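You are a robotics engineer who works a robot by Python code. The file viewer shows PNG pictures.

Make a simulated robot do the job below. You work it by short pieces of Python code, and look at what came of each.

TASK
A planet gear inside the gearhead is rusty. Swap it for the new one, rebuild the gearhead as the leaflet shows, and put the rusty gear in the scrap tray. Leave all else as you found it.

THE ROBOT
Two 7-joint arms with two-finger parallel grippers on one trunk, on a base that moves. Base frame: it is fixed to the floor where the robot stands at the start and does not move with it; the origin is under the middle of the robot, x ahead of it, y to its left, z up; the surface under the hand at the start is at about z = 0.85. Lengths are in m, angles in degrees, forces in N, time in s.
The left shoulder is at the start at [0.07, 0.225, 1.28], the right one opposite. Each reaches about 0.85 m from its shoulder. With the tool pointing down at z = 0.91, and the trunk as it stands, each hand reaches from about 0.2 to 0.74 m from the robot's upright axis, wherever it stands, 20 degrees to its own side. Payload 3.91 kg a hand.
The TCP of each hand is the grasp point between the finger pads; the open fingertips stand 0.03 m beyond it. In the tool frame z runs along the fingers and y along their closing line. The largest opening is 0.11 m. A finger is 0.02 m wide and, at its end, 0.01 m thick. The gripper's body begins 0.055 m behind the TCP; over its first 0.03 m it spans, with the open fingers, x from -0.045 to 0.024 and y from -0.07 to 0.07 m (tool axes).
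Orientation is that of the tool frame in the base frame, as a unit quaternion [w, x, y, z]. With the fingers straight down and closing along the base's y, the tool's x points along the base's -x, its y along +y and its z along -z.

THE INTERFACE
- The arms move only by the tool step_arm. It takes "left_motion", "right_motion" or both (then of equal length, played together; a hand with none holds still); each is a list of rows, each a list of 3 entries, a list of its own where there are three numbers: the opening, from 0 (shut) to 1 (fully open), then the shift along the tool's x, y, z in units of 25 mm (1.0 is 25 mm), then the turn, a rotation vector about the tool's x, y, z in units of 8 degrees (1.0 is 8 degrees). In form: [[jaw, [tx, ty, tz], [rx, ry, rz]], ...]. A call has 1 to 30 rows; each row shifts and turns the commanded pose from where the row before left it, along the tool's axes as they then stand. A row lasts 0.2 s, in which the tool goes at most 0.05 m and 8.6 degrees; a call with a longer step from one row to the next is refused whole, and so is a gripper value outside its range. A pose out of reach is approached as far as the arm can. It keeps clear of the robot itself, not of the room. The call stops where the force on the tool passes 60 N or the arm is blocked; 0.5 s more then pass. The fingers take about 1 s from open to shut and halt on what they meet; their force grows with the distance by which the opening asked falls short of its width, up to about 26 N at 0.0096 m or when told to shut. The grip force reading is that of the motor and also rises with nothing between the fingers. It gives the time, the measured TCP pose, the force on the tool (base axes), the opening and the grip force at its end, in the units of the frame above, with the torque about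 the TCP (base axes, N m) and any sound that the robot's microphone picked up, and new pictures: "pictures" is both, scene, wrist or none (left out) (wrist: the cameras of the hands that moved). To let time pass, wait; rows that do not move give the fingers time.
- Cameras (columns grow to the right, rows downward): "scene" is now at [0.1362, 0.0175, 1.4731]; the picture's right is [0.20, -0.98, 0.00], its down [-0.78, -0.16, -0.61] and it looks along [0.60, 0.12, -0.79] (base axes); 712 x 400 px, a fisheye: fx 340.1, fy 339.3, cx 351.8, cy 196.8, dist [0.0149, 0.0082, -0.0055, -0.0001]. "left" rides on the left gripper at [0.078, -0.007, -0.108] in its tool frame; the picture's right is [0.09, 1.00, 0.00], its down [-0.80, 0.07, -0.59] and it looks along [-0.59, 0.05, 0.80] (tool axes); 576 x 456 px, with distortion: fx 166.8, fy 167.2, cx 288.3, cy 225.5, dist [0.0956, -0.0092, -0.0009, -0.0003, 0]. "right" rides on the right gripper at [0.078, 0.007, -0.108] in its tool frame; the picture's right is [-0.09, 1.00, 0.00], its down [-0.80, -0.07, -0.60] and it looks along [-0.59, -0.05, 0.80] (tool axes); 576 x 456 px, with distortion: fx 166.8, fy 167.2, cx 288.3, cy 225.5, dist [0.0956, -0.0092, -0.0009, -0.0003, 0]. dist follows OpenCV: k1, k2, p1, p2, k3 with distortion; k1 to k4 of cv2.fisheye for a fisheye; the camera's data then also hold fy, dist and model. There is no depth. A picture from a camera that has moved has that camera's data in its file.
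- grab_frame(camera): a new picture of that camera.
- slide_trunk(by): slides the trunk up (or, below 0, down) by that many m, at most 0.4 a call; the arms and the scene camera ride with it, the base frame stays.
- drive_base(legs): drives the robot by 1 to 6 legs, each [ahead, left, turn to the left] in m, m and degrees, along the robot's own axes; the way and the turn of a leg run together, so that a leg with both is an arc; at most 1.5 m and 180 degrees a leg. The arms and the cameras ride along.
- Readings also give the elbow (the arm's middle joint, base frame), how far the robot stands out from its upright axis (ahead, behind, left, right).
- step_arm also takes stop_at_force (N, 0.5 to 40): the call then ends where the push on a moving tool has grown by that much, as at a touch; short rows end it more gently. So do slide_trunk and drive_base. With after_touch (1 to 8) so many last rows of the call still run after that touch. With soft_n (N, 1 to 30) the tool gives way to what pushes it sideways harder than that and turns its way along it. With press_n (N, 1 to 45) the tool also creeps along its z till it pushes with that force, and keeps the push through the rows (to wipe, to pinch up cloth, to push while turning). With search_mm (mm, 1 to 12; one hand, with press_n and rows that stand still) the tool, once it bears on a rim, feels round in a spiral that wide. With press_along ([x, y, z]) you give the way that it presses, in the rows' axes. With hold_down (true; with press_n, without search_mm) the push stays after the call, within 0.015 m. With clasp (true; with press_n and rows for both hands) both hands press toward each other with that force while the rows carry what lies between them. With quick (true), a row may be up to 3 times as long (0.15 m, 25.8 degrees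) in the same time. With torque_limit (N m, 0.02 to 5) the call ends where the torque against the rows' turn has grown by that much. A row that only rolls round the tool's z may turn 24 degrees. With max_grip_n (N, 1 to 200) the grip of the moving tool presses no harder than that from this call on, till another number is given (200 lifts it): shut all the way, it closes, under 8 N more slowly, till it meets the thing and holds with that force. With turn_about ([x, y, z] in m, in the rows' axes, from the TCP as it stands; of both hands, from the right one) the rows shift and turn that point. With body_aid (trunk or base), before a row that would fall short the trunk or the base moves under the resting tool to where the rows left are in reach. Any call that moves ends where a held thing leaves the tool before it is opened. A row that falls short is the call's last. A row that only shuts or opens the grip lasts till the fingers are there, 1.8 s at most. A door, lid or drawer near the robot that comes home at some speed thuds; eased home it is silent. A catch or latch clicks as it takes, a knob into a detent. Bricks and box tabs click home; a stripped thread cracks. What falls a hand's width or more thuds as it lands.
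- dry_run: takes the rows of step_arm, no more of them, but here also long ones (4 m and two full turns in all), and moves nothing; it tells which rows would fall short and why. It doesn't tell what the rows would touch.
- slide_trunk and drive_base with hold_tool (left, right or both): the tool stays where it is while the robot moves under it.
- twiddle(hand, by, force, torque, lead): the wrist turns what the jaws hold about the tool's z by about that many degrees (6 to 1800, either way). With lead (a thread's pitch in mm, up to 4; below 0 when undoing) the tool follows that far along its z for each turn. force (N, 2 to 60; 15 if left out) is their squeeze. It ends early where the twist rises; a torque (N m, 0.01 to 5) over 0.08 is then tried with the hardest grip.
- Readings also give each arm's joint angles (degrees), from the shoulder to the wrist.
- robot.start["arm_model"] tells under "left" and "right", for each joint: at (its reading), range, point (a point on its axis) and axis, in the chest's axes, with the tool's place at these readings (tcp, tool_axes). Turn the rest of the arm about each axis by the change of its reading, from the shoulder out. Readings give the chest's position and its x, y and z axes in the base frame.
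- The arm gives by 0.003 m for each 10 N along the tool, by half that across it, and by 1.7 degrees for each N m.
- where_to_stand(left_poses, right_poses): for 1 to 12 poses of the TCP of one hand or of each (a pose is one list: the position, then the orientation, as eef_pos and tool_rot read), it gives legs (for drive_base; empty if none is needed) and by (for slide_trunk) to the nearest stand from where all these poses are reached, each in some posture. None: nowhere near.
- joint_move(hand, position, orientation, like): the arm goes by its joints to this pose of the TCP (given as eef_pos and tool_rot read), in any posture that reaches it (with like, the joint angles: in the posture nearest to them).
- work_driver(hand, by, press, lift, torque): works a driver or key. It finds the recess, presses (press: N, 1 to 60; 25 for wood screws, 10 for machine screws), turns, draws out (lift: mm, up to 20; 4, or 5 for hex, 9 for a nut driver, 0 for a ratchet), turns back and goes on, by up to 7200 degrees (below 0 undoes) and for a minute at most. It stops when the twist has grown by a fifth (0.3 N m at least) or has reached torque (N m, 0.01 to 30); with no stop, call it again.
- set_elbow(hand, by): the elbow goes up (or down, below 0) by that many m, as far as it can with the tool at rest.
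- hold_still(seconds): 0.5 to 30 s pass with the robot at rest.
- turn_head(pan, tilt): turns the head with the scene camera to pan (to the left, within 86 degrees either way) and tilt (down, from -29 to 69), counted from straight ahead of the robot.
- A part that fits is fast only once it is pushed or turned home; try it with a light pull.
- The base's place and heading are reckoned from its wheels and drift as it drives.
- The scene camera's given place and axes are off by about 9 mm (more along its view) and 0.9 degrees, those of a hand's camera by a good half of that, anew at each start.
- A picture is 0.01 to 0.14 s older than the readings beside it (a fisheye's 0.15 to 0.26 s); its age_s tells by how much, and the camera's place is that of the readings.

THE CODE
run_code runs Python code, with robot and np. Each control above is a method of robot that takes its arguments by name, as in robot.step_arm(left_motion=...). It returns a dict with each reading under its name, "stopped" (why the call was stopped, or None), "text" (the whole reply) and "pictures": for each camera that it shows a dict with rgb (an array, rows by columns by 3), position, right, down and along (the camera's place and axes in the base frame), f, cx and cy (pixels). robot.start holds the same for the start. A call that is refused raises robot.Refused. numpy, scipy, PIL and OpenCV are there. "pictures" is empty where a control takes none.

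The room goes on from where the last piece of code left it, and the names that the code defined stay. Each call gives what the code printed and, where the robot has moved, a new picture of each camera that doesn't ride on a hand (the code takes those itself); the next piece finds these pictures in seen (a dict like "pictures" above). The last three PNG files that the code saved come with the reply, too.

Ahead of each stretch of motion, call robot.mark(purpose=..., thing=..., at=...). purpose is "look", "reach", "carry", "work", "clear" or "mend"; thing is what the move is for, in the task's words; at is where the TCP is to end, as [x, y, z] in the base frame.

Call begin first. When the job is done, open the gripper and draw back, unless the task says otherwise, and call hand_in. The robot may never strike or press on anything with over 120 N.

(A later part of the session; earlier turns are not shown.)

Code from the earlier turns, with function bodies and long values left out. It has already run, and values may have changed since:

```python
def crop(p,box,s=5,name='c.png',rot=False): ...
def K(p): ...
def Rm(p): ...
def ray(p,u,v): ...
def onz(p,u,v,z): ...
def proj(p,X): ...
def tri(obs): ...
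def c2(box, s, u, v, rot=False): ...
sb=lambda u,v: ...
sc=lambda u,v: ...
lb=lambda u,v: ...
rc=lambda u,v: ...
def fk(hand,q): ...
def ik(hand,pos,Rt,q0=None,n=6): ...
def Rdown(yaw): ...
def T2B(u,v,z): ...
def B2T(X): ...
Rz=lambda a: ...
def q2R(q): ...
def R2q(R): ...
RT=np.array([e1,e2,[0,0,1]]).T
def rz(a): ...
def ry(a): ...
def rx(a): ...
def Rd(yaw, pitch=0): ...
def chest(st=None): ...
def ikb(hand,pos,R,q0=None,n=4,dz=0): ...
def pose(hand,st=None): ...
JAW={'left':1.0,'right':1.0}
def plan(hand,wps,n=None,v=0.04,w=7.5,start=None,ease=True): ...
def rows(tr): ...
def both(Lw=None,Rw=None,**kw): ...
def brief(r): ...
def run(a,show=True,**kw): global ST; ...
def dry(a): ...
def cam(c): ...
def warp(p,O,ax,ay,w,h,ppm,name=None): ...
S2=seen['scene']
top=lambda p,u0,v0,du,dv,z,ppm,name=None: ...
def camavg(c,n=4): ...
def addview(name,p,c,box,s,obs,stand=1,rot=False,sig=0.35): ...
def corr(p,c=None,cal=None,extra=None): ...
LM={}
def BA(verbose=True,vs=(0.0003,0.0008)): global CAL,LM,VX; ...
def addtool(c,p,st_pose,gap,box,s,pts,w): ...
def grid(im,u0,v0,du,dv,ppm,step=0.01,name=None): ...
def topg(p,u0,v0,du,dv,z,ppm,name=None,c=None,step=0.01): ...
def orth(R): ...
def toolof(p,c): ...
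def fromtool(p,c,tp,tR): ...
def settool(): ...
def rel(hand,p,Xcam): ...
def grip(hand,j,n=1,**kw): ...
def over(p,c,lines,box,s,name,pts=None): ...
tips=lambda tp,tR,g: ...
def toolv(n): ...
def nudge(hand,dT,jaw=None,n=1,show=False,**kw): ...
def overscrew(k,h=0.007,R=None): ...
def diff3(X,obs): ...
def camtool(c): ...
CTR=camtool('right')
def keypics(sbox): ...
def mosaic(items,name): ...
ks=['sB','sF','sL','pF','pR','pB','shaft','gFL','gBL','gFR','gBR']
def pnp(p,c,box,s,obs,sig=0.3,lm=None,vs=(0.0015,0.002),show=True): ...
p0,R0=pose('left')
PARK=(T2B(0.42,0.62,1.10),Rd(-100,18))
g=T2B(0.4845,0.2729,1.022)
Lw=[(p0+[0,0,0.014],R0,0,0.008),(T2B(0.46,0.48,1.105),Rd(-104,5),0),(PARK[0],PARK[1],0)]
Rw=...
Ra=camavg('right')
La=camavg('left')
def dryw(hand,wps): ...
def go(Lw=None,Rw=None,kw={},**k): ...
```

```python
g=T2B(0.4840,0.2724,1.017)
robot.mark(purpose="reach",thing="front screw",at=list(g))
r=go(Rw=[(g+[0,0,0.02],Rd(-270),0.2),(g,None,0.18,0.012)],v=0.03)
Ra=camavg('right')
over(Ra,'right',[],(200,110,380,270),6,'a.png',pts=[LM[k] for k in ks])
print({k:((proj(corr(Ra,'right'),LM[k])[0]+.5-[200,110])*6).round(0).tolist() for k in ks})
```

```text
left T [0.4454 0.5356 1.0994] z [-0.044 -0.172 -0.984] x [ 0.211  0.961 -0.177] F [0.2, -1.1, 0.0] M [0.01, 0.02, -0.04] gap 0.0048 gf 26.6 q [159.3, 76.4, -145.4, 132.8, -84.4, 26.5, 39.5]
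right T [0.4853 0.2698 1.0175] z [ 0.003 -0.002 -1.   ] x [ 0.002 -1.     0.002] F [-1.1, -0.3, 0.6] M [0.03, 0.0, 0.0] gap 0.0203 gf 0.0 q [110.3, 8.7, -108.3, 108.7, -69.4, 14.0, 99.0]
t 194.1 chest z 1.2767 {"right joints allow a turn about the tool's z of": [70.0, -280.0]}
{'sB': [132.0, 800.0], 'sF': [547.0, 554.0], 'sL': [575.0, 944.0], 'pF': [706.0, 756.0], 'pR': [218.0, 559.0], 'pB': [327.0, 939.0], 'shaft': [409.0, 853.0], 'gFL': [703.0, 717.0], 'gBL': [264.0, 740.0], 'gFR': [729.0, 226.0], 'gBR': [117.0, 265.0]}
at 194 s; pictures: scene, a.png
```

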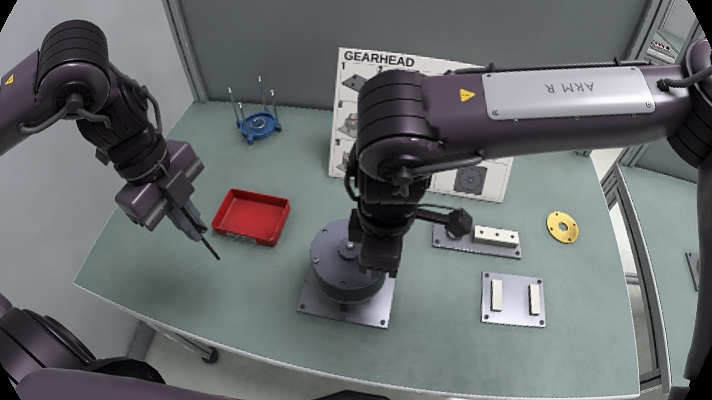

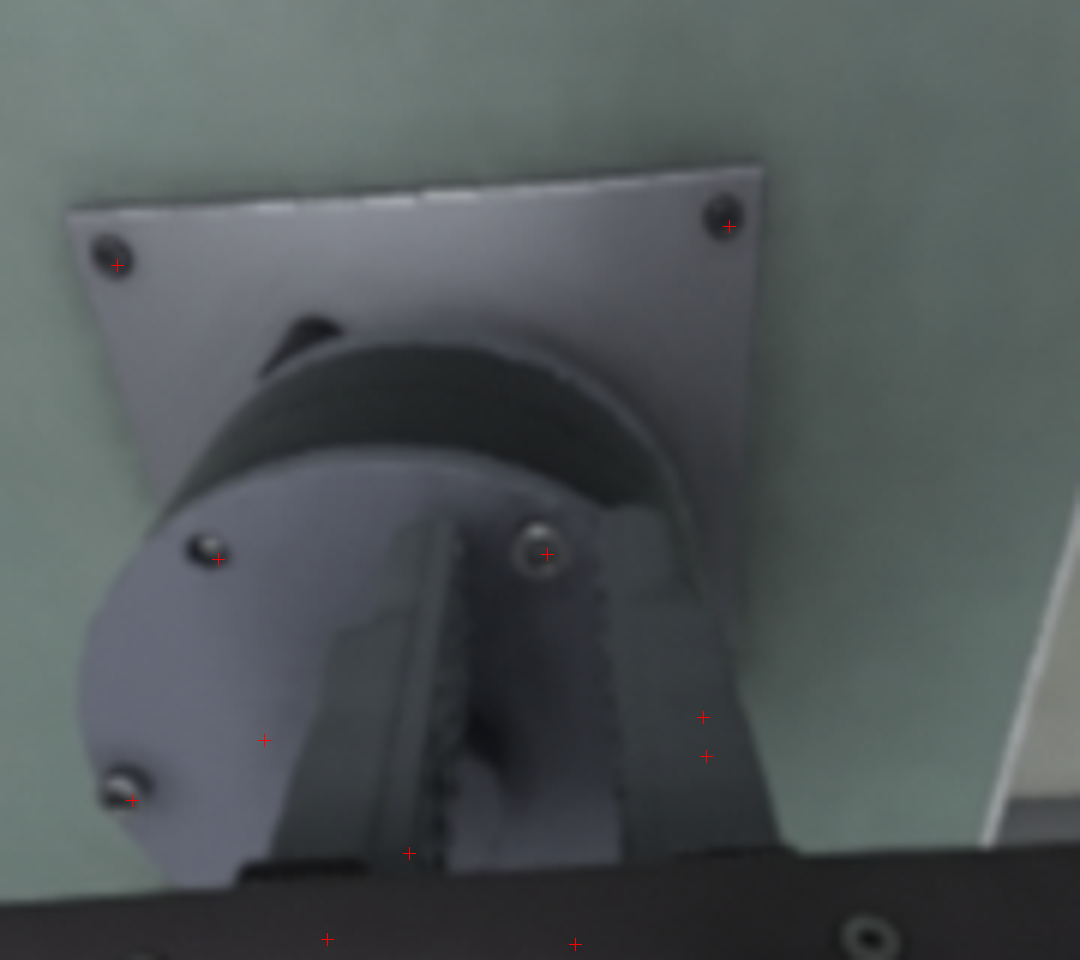

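```python
qa=pnp(Ra,'right',(200,110,380,270),6,dict(gBR=(112,256),gFR=(722,218),pR=(208,551),sB=(124,793),sF=(539,550)))
d=B2T(LM['sF']-qa['tp']);print(d*1000,B2T(qa['tR'][:,2]))
# fingertips to 2.5 mm over the lid, then feel for it
p0,R0=pose('right')
dz=(0.9723+0.03+0.0025)-qa['tp'][2]
r=go(Rw=[(p0+RT@np.array([d[0],d[1],dz*0.5]),Rd(-270),0.16,0.006),(p0+RT@np.array([d[0],d[1],dz]),None,0.15,0.006)])
Ra=camavg('right')
over(Ra,'right',[],(200,110,380,270),6,'a.png',pts=None)
print({k:((proj(corr(Ra,'right'),LM[k])[0]+.5-[200,110])*6).round(0).tolist() for k in ks})
```

```text
pnp res [-0.4, 0.3, 0.3, 0.3, 0.2, 0.1, -0.1, 0.0, -0.0, -0.6] d mm [-0.9  1.4  0.3] TCP [0.4852 0.2708 1.0205]
[ -0.6248538    2.11753468 -43.24819991] [ 0.00335013 -0.00265732 -0.99999086]
left T [0.4454 0.5356 1.0994] z [-0.044 -0.172 -0.984] x [ 0.211  0.961 -0.177] F [-0.1, -0.1, -0.1] M [0.02, 0.03, 0.02] gap 0.0048 gf 26.4 q [159.4, 76.4, -145.4, 132.8, -84.4, 26.5, 39.5]
right T [0.485  0.2716 1.0044] z [-0.001 -0.002 -1.   ] x [ 0.002 -1.     0.002] F [0.2, -0.4, 0.0] M [0.0, -0.03, -0.01] gap 0.0171 gf 0.1 q [108.5, 8.0, -109.5, 107.9, -68.5, 12.4, 98.7]
t 195.3 chest z 1.2767 {"right joints allow a turn about the tool's z of": [70.0, -260.0]}
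{'sB': [97.0, 846.0], 'sF': [542.0, 589.0], 'sL': [572.0, 991.0], 'pF': [711.0, 798.0], 'pR': [187.0, 594.0], 'pB': [310.0, 985.0], 'shaft': [394.0, 906.0], 'gFL': [705.0, 739.0], 'gBL': [248.0, 763.0], 'gFR': [734.0, 231.0], 'gBR': [87.0, 271.0]}
at 195 s; pictures: scene, a.png
```

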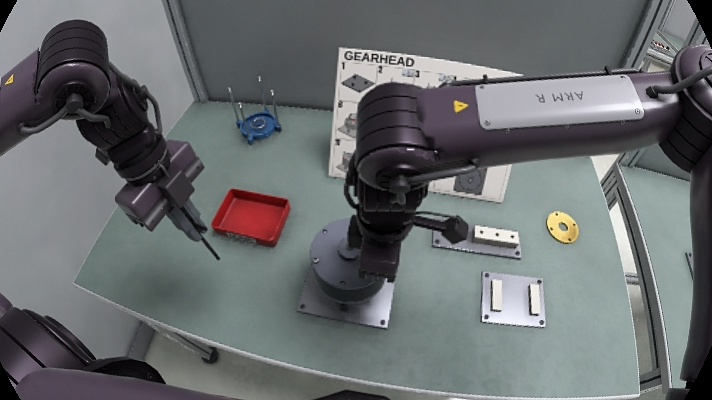

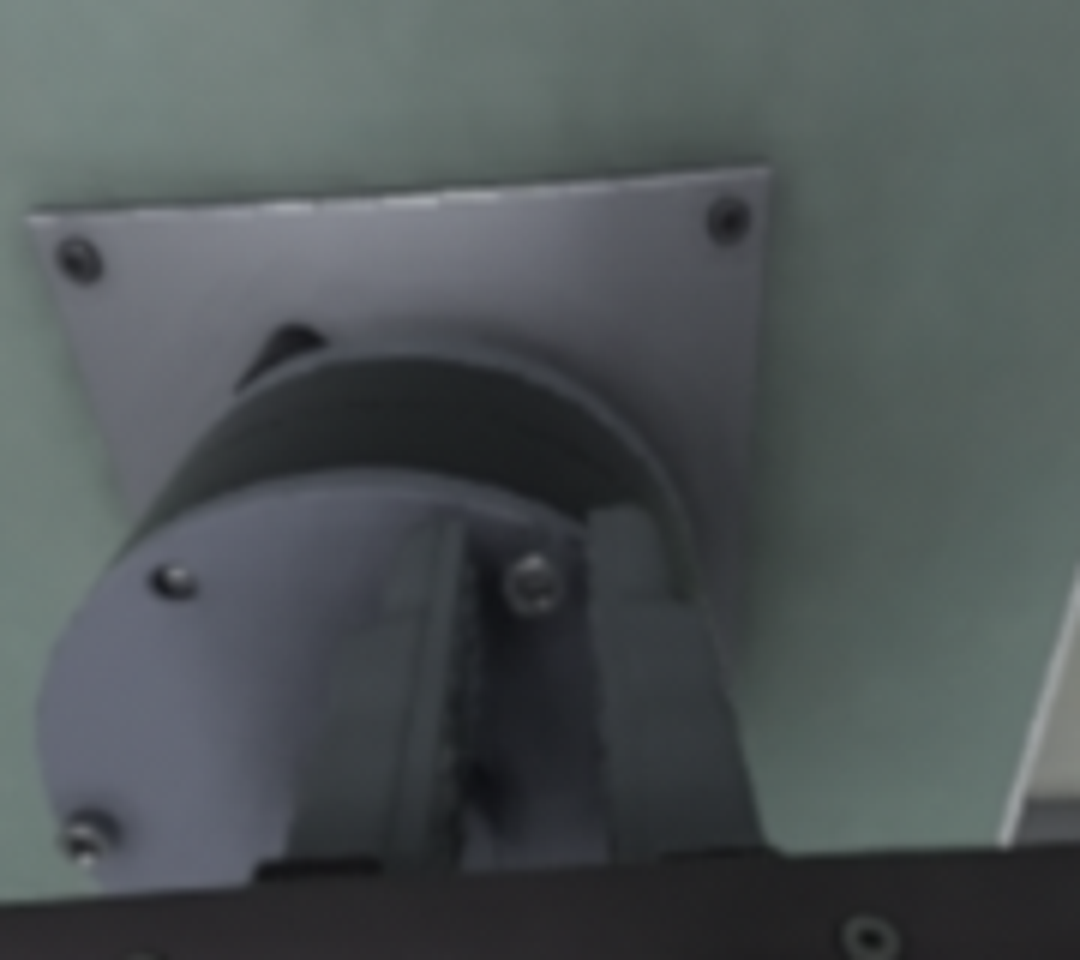

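```python
qa=pnp(Ra,'right',(200,110,380,270),6,dict(gBR=(80,260),gFR=(728,220),pR=(174,582),sB=(88,840),sF=(533,584)))
print((qa['tR'].T@(LM['sF']-qa['tp'])*1000).round(1))
r=run({'right_motion':[[0.15,[0,0,0.03],[0,0,0]]]*8},stop_at_force=2.5)
Rb=camavg('right')
over(Rb,'right',[],(200,110,380,270),6,'a.png',pts=None);
```

```text
pnp res [-0.4, 0.2, 0.2, 0.3, 0.2, 0.4, -0.2, -0.2, 0.0, -0.8] d mm [-0.5  2.1 -0.4] TCP [0.4845 0.2731 1.0052]
[ 0.2  0.  27.9]
STOPPED: stopped in row 5 (right hand): the force on the tool changed by as much as was asked; the commanded pose now lies on the row's line, as far along as the tool got
left T [0.4456 0.5355 1.0993] z [-0.044 -0.172 -0.984] x [ 0.211  0.961 -0.177] F [-0.4, -0.5, 0.9] M [-0.03, 0.01, 0.03] gap 0.0048 gf 25.9 q [159.3, 76.4, -145.4, 132.8, -84.4, 26.5, 39.5]
right T [0.4845 0.2722 0.9996] z [-0.004 -0.002 -1.   ] x [ 0.002 -1.     0.002] F [-0.5, -0.1, 0.5] M [-0.03, 0.0, -0.05] gap 0.0171 gf 0.1 q [108.2, 8.0, -109.6, 107.8, -68.4, 12.0, 98.7]
t 196.8 chest z 1.2767 {"right joints allow a turn about the tool's z of": [70.0, -270.0], 'stopped in row 5 (right hand)': "the force on the tool changed by as much as was asked; the commanded pose now lies on the row's line, as far along as the tool got"}
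at 197 s; pictures: scene, a.png
```

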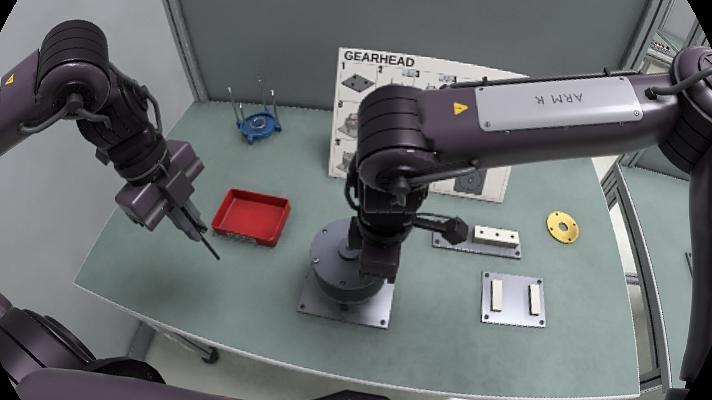

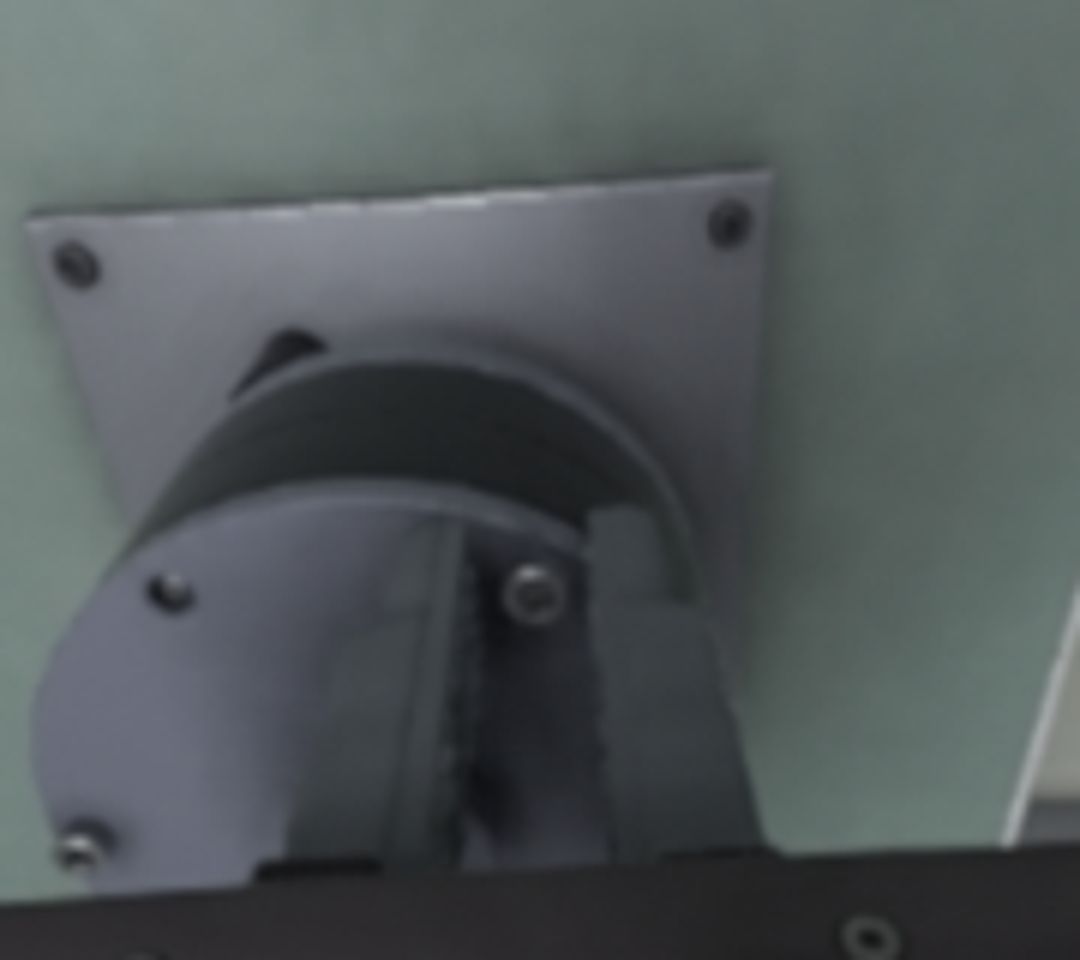

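```python
qb=pnp(Rb,'right',(200,110,380,270),6,dict(gBR=(77,265),gFR=(730,225),pR=(170,592),sB=(82,850),sF=(535,594)))
print((qb['tR'].T@(LM['sF']-qb['tp'])*1000).round(1))
robot.mark(purpose="work",thing="front screw",at=list(T2B(0.4845,0.2729,1.01)))
nudge('right',[0,0.0003,0.0008])
r=robot.twiddle(hand='right',by=-1800,lead=-0.8,force=15);ST=r;brief(r)
Ra=camavg('right');La=camavg('left')
crop(Ra,(200,110,380,270),5,'a.png');crop(La,(280,190,390,280),8,'b.png')
```

```text
pnp res [-0.5, 0.1, 0.2, 0.2, 0.3, 0.3, 0.1, 0.0, -0.2, -0.8] d mm [-0.5  1.2 -0.6] TCP [0.4846 0.2728 1.0026]
[-0.1  0.1 25.3]
left T [0.4455 0.5354 1.0994] z [-0.044 -0.172 -0.984] x [ 0.211  0.961 -0.177] F [0.3, 1.1, 0.4] M [0.0, -0.03, -0.04] gap 0.0048 gf 26.0 q [159.3, 76.4, -145.4, 132.8, -84.4, 26.5, 39.5]
right T [0.4858 0.2741 1.0039] z [-0.008 -0.004 -1.   ] x [-0.945  0.328  0.006] F [0.8, 0.0, -0.3] M [0.01, -0.01, 0.0] gap 0.017 gf 0.1 q [107.9, 7.8, -108.8, 107.2, -69.5, 12.5, -152.5]
t 270.1 chest z 1.2767 {'left_mean force': [-0.35, 0.01, -0.14], 'right_mean force': [-0.31, 0.27, -0.44], 'fingers rolled': -1150.0, 'strokes': 7}
at 270 s; pictures: scene, a.png, b.png
```

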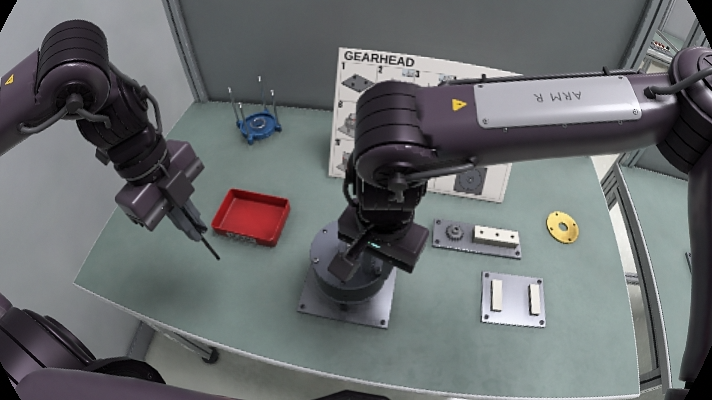

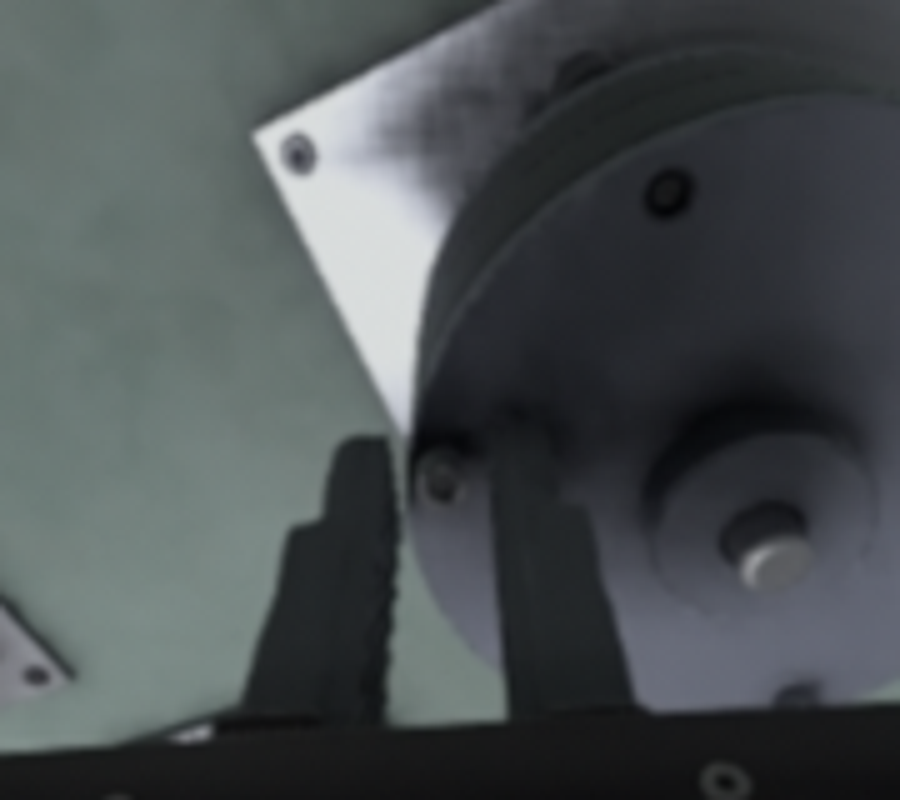

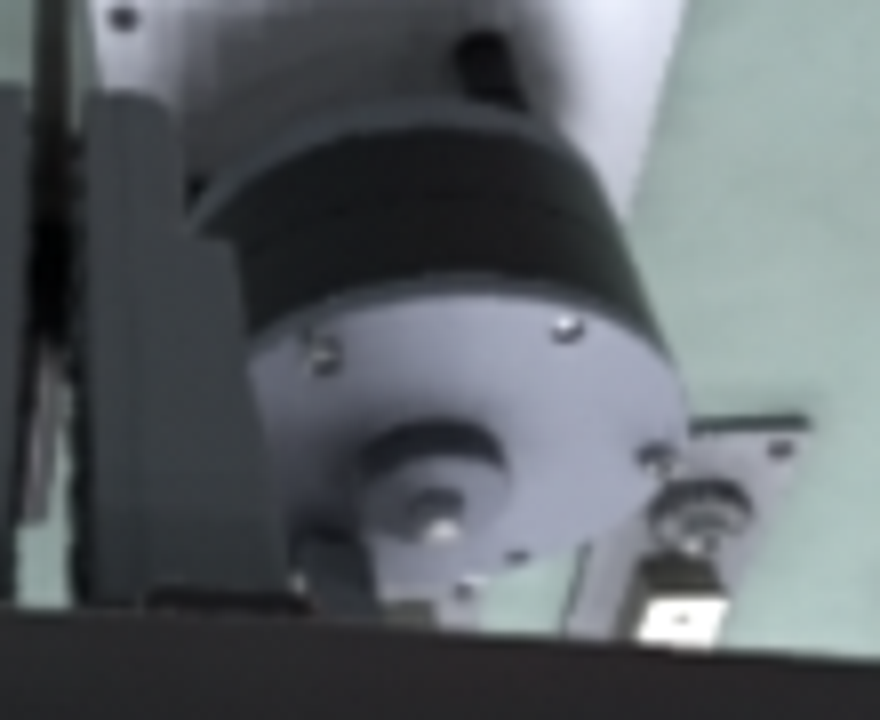

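```python
qa=pnp(Ra,'right',(200,110,380,270),5,dict(gFR=(298,153),pF=(669,192),shaft=(777,567),rFL=(37,676)))
uv=c2((200,110,380,270),5,441,483)
for z in [0.9776,0.9802]: print(z,B2T(onz(qa,*uv,z)-LM['sF'])*1000)
ql=pnp(La,'left',(280,190,390,280),8,dict(gFL=(123,17),sL=(324,358),pB=(567,326),shaft=(441,528),pR=(517,557),rBL=(782,449)))
print([((proj(ql,LM['sF']+[0,0,h])[0]+.5-[280,190])*8).round(0) for h in (0,0.003)])
Sa=camavg('scene')
mosaic([(Sa,(355,245,400,290),12),(S2,(355,245,400,290),12)],'a.png')
im=Ra['rgb'].astype(float);im=np.clip(im*2.5,0,255).astype(np.uint8);mosaic([(im,(265,185,310,230),14),(np.clip(Rb['rgb']*2.0,0,255).astype(np.uint8),(265,185,310,230),14)],'b.png')
```

```text
pnp res [-0.1, -0.4, -0.1, 0.2, -0.1, -0.3, 60.6, 5.7] d mm [-0.5  1.2 -0.9] TCP [0.4865 0.2732 1.0055]
0.9776 [ 1.32115955 -0.3340811   0.31536744]
0.9802 [-0.03278655  0.30008745  2.91536744]
pnp res [0.3, -0.0, -0.1, 0.0, -0.1, 0.2, 0.2, 0.4, -0.1, -0.5, -0.3, -0.1] d mm [-0.9 -1.7 -0.2] TCP [0.4437 0.5347 1.1008]
[array([319., 575.]), array([320., 584.])]
at 270 s; pictures: a.png, b.png
```

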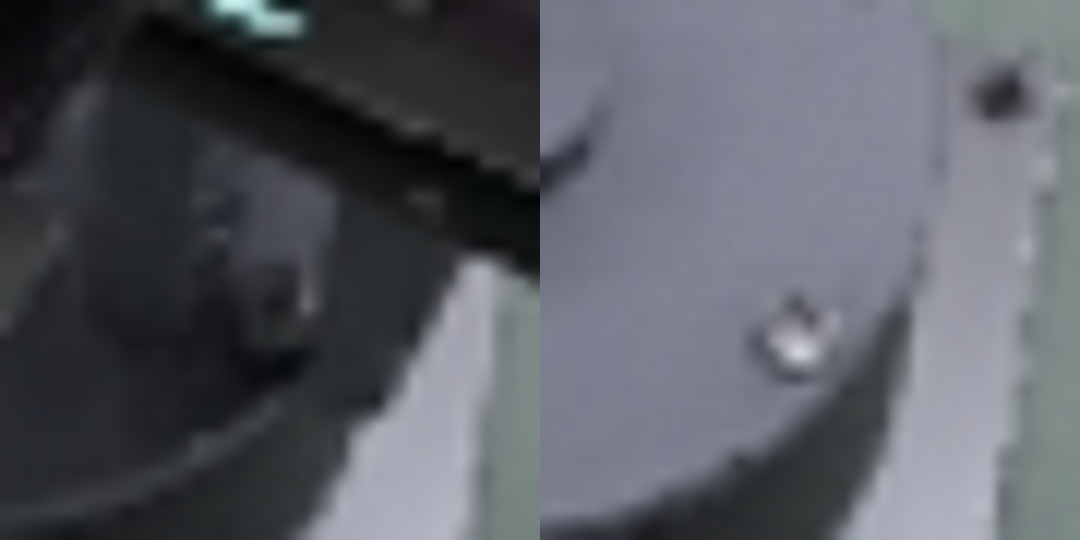

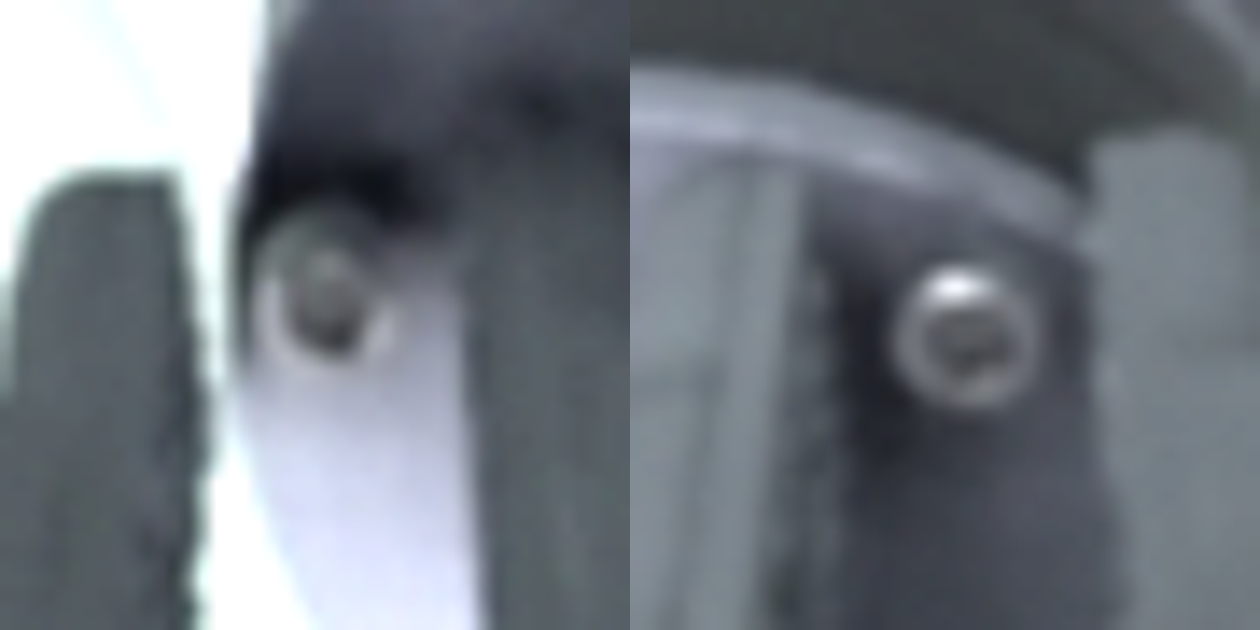

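```python
nudge('right',[-0.0013,-0.0002,-0.001])
r=robot.twiddle(hand='right',by=-1800,lead=-0.8,force=15);ST=r;brief(r)
Ra=camavg('right');La=camavg('left');Sa=camavg('scene')
mosaic([(np.clip(Ra['rgb']*1.6,0,255).astype(np.uint8),(230,140,350,260),6),(Sa,(345,235,405,295),12)],'a.png')
```

```text
STOPPED: it has come off its thread and is still held
left T [0.4454 0.5356 1.0994] z [-0.044 -0.172 -0.984] x [ 0.211  0.961 -0.177] F [0.0, -0.6, 0.0] M [-0.02, -0.04, -0.01] gap 0.0048 gf 26.2 q [159.4, 76.4, -145.3, 132.8, -84.4, 26.6, 39.5]
right T [0.4837 0.274  1.0078] z [ 0.    -0.012 -1.   ] x [-0.945  0.326 -0.004] F [0.1, -0.1, -1.0] M [0.01, 0.02, 0.03] gap 0.0088 gf 17.3 q [111.4, 6.7, -110.9, 108.0, -66.8, 14.6, -151.1]
t 310.8 chest z 1.2768 {'fingers rolled': -540.0, 'strokes': 4}
at 311 s; pictures: scene, a.png
```

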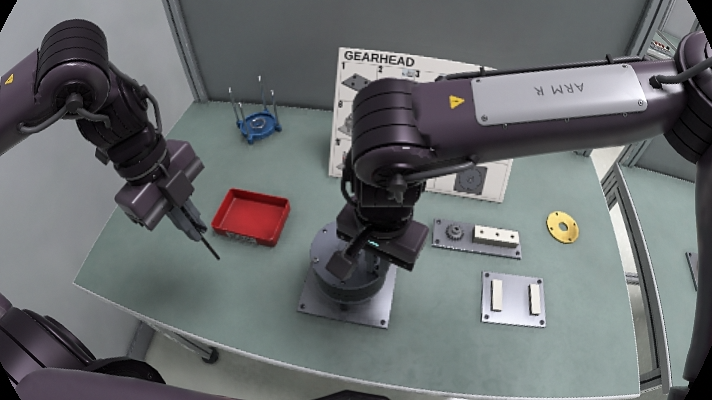

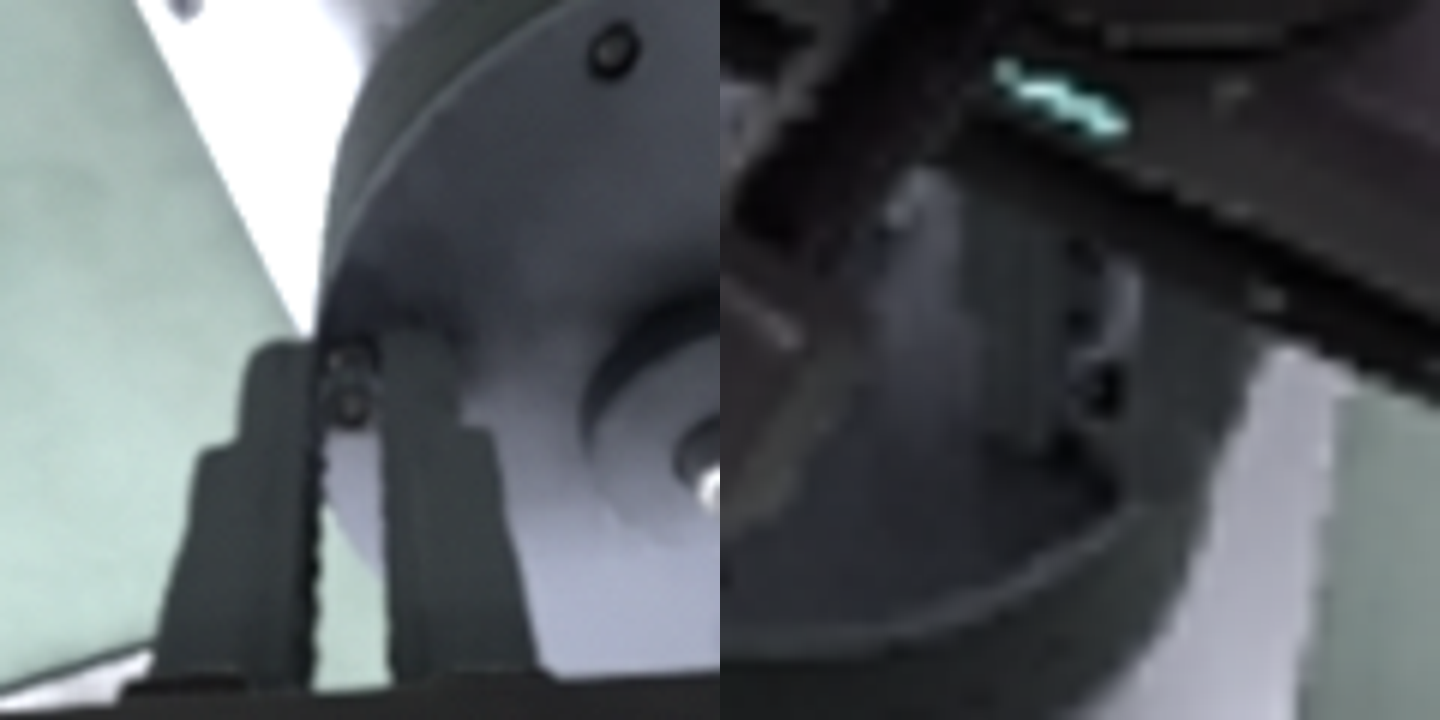

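```python
JAW['right']=0.0
p0,R0=pose('right');YF=pose('right')
robot.mark(purpose="carry",thing="front screw",at=list(p0+[0,0,0.078]))
r=go(Rw=[(p0+[0,0,0.008],R0,0,0.005),(p0+[0,0,0.078],Rd(-19),0,0.014)])
Ra=camavg('right');La=camavg('left');Sa=camavg('scene')
mosaic([(np.clip(Ra['rgb']*1.3,0,255).astype(np.uint8),(255,150,325,230),9),(Sa,(350,210,410,290),9)],'a.png');crop(La,(280,190,390,280),8,'b.png')
```

```text
left T [0.4455 0.5355 1.0994] z [-0.044 -0.172 -0.984] x [ 0.211  0.961 -0.177] F [0.5, -0.5, -0.9] M [-0.04, 0.0, -0.02] gap 0.0048 gf 25.8 q [159.4, 76.4, -145.4, 132.7, -84.4, 26.5, 39.5]
right T [0.4843 0.2731 1.088 ] z [-0.002 -0.002 -1.   ] x [-0.945  0.326  0.001] F [0.0, -0.5, 0.6] M [0.0, -0.04, -0.01] gap 0.0086 gf 17.1 q [121.8, 9.3, -106.3, 109.8, -69.0, 25.9, -150.7]
t 312.8 chest z 1.2769 {"right joints allow a turn about the tool's z of": [320.0, -50.0]}
at 313 s; pictures: scene, a.png, b.png
```

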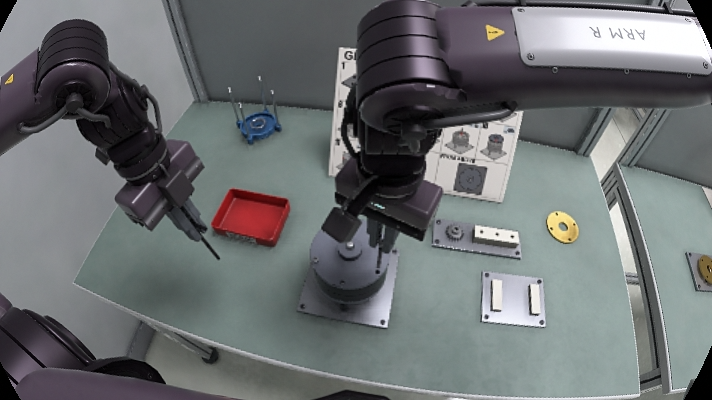

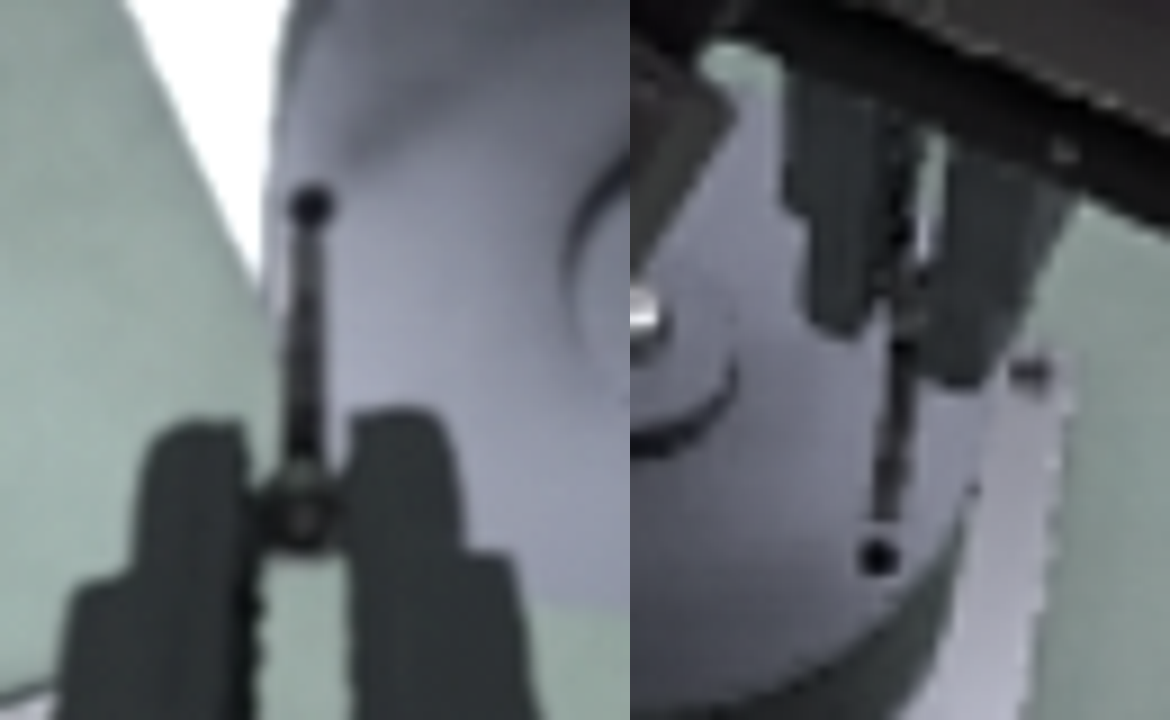

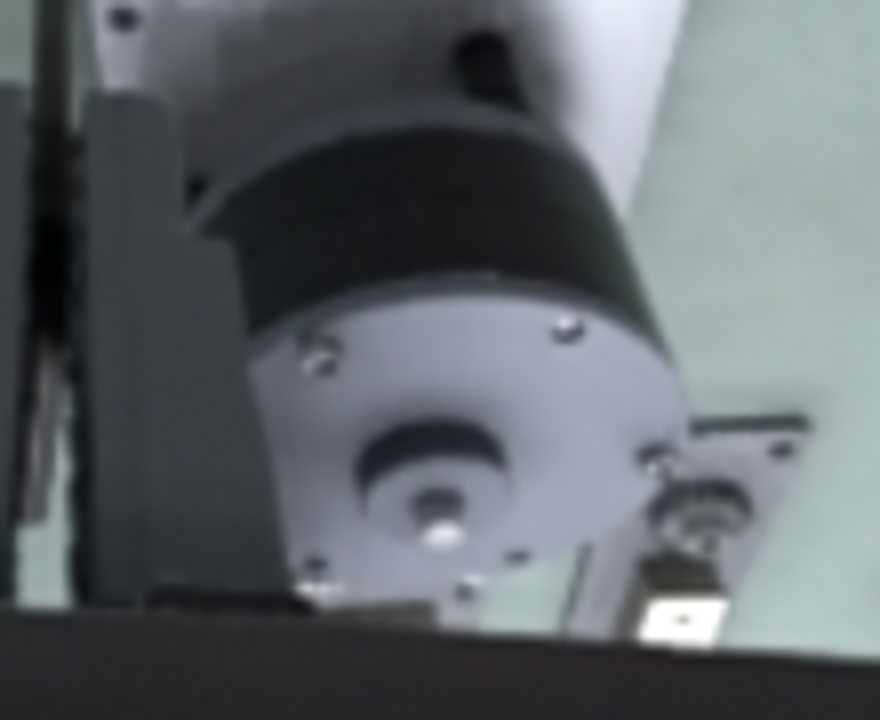

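```python
for k in 'FLB': LM['h'+k]=LM['s'+k]*[1,1,0]+[0,0,0.9723]
d=diff3(LM['hF'],[(Ra,'right',9,(312,204),(309,238)),(Sa,'scene',9,(249,556),(257,512))])
q=corr(Ra,'right');tp,tR=toolof(Ra,'right')
tip=LM['hF']+RT@d;print('tip in tool',(tR.T@(tip-tp)*1000).round(1))
uv=c2((255,150,325,230),9,309,238)
for z in (0.097,0.099,0.101): print(onz(CTR,*uv,z).round(4))
uv=c2((255,150,325,230),9,301,520);print('head',onz(CTR,*uv,0.0255).round(4))
```

```text
offset mm [-2.   0.2 21.1] res px [-0.1  0.4 -0.4  0.3]
tip in tool [ 1.6  0.8 95.4]
[0.0033 0.0008 0.097 ]
[0.0026 0.0008 0.099 ]
[0.0018 0.0007 0.101 ]
head [ 0.0004 -0.0004  0.0255]
at 313 s; pictures: none, as the robot has not moved
```

```python
g=LM['h3']+[0,0,0.1005+0.005]
robot.mark(purpose="carry",thing="front screw",at=list(g))
r=go(Rw=[(T2B(0.55,0.17,1.088),Rd(-60),0),(g+[0,0,0.025],Rd(-120),0),(g,None,0,0.015)],kw=dict(max_grip_n=200))
Ra=camavg('right');Sa=camavg('scene')
mosaic([(Ra,(255,150,325,230),9),(Sa,(480,180,550,260),9)],'a.png');crop(Ra,(170,60,410,270),4,'b.png')
```

```text
left T [0.4456 0.5347 1.0995] z [-0.044 -0.172 -0.984] x [ 0.211  0.961 -0.177] F [-0.1, -0.7, -0.3] M [0.0, -0.03, 0.0] gap 0.0048 gf 26.3 q [159.6, 76.7, -145.4, 132.8, -84.7, 26.5, 39.3]
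right T [0.6519 0.0035 0.9889] z [ 0.     0.003 -1.   ] x [0.496 0.868 0.003] F [0.0, -0.9, -0.6] M [-0.01, 0.02, -0.03] gap 0.0086 gf 17.7 q [109.4, 37.4, -124.6, 86.8, -68.0, 16.4, -102.6]
t 317.3 chest z 1.2753 {"right joints allow a turn about the tool's z of": [280.0, -80.0]}
at 317 s; pictures: scene, a.png, b.png
```

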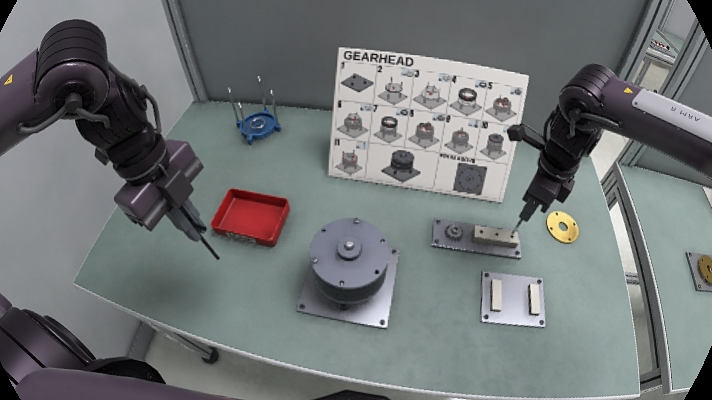

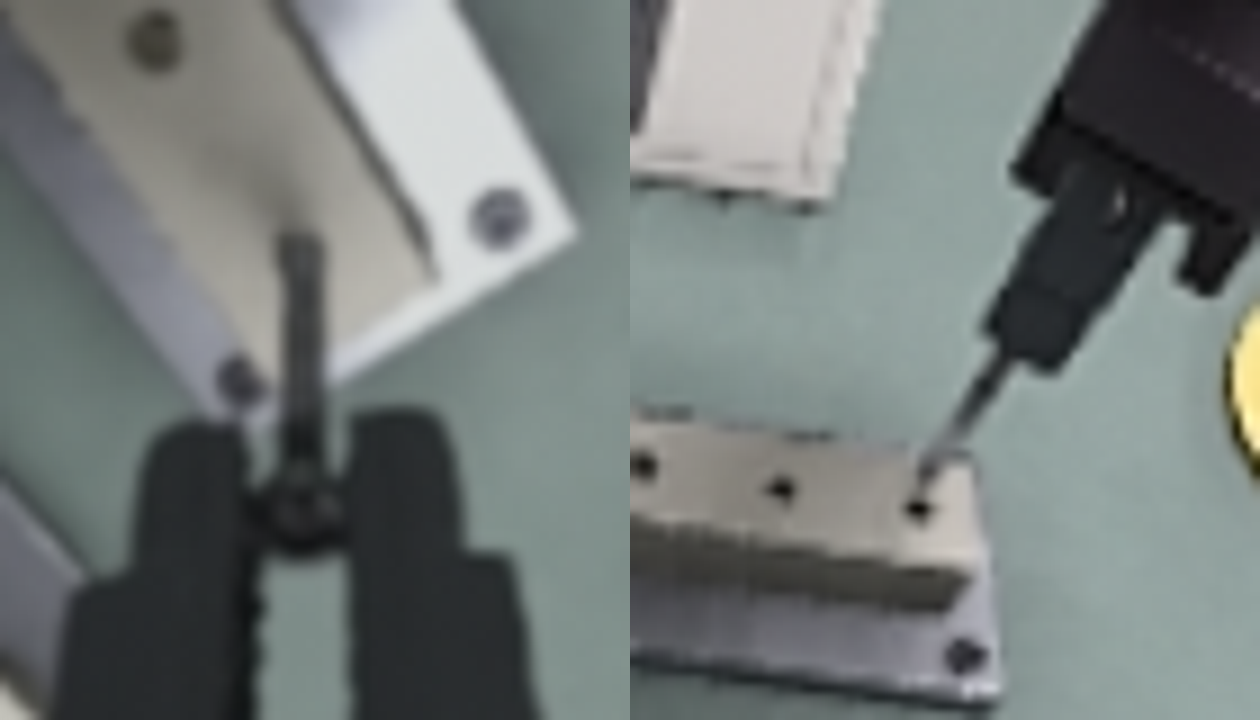

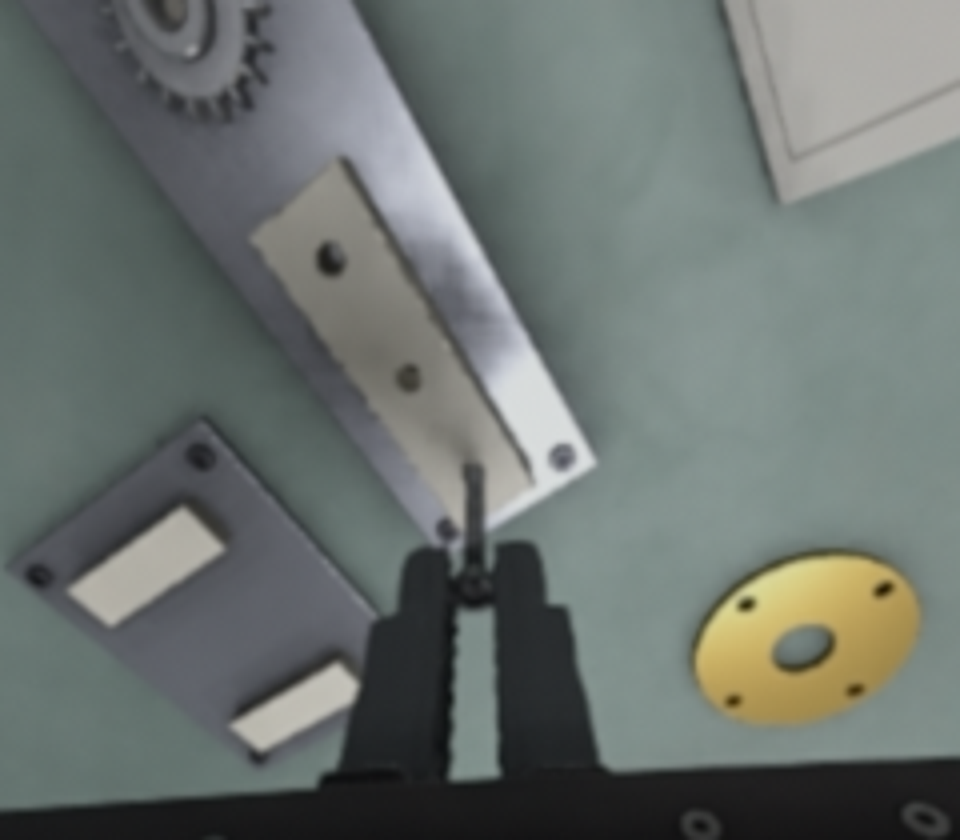

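```python
qa=pnp(Ra,'right',(170,60,410,270),4,dict(h1=(331,258),h2=(408,378),rFR=(446,529),kBL=(201,456),kFL=(39,575)))
hp=(proj(qa,LM['h3'])[0]+.5-[255,150])*9;print('h3 px',hp)
print('h3 in tool',(qa['tR'].T@(LM['h3']-qa['tp'])*1000).round(1))
d=diff3(LM['h3'],[(Ra,'right',9,tuple(hp),(307,250)),(Sa,'scene',9,(288,509),(298,480))])
print('tip in tool',(qa['tR'].T@(LM['h3']+RT@d-qa['tp'])*1000).round(1))
mosaic([(Ra,(278,166,300,190),25),(Sa,(502,222,524,246),25)],'a.png')
```

```text
pnp res [-0.2, 0.2, 0.3, -0.2, 0.3, -0.2, -0.3, 0.0, -0.1, 0.2] d mm [0.7 0.4 2.2] TCP [0.6518 0.0023 0.9924]
h3 px [301.83098036 252.1320475 ]
h3 in tool [ -2.4  -0.7 107.1]
offset mm [2.6 2.  8.6] res px [ 0.2  0.3 -0.6 -0.1]
tip in tool [ 0.6  0.6 98.6]
at 317 s; pictures: a.png
```

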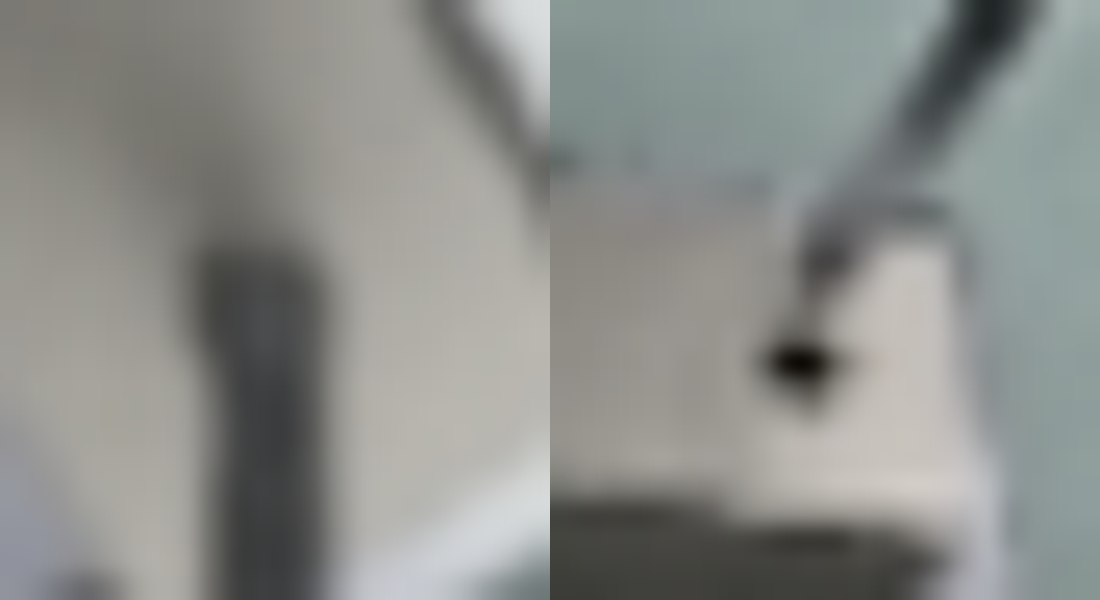

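```python
def trow(j,t=(0,0,0),r=(0,0,0)): return [float(j),[float(x)/25 for x in t],[float(x)/8 for x in r]]  # mm, degrees
r=run({'right_motion':[trow(0,(-2.2,-1.0,1)),trow(0,(-0.9,-0.3,2))]+[trow(0,(0,0,2))]*5+[trow(0,(0,0,4))]*3+[trow(0,(0,0,2.5))]*5},stop_at_force=3)
Ra=camavg('right');Sa=camavg('scene')
mosaic([(Ra,(255,150,325,230),9),(Sa,(480,180,550,260),9)],'a.png')
```

```text
STOPPED: stopped in row 15 (right hand): the force on the tool changed by as much as was asked; the commanded pose now lies on the row's line, as far along as the tool got
left T [0.4459 0.5348 1.0994] z [-0.044 -0.172 -0.984] x [ 0.211  0.961 -0.177] F [-0.1, -0.5, -0.1] M [0.03, 0.0, 0.0] gap 0.0048 gf 25.9 q [159.6, 76.6, -145.4, 132.7, -84.7, 26.5, 39.3]
right T [0.6484 0.0011 0.9591] z [ 0.     0.003 -1.   ] x [0.496 0.868 0.003] F [0.1, 0.3, -0.2] M [0.02, 0.0, 0.0] gap 0.0086 gf 18.0 q [105.8, 37.2, -125.2, 85.8, -65.1, 14.2, -102.7]
t 320.7 chest z 1.2752 {"right joints allow a turn about the tool's z of": [280.0, -80.0], 'stopped in row 15 (right hand)': "the force on the tool changed by as much as was asked; the commanded pose now lies on the row's line, as far along as the tool got"}
at 321 s; pictures: scene, a.png
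```

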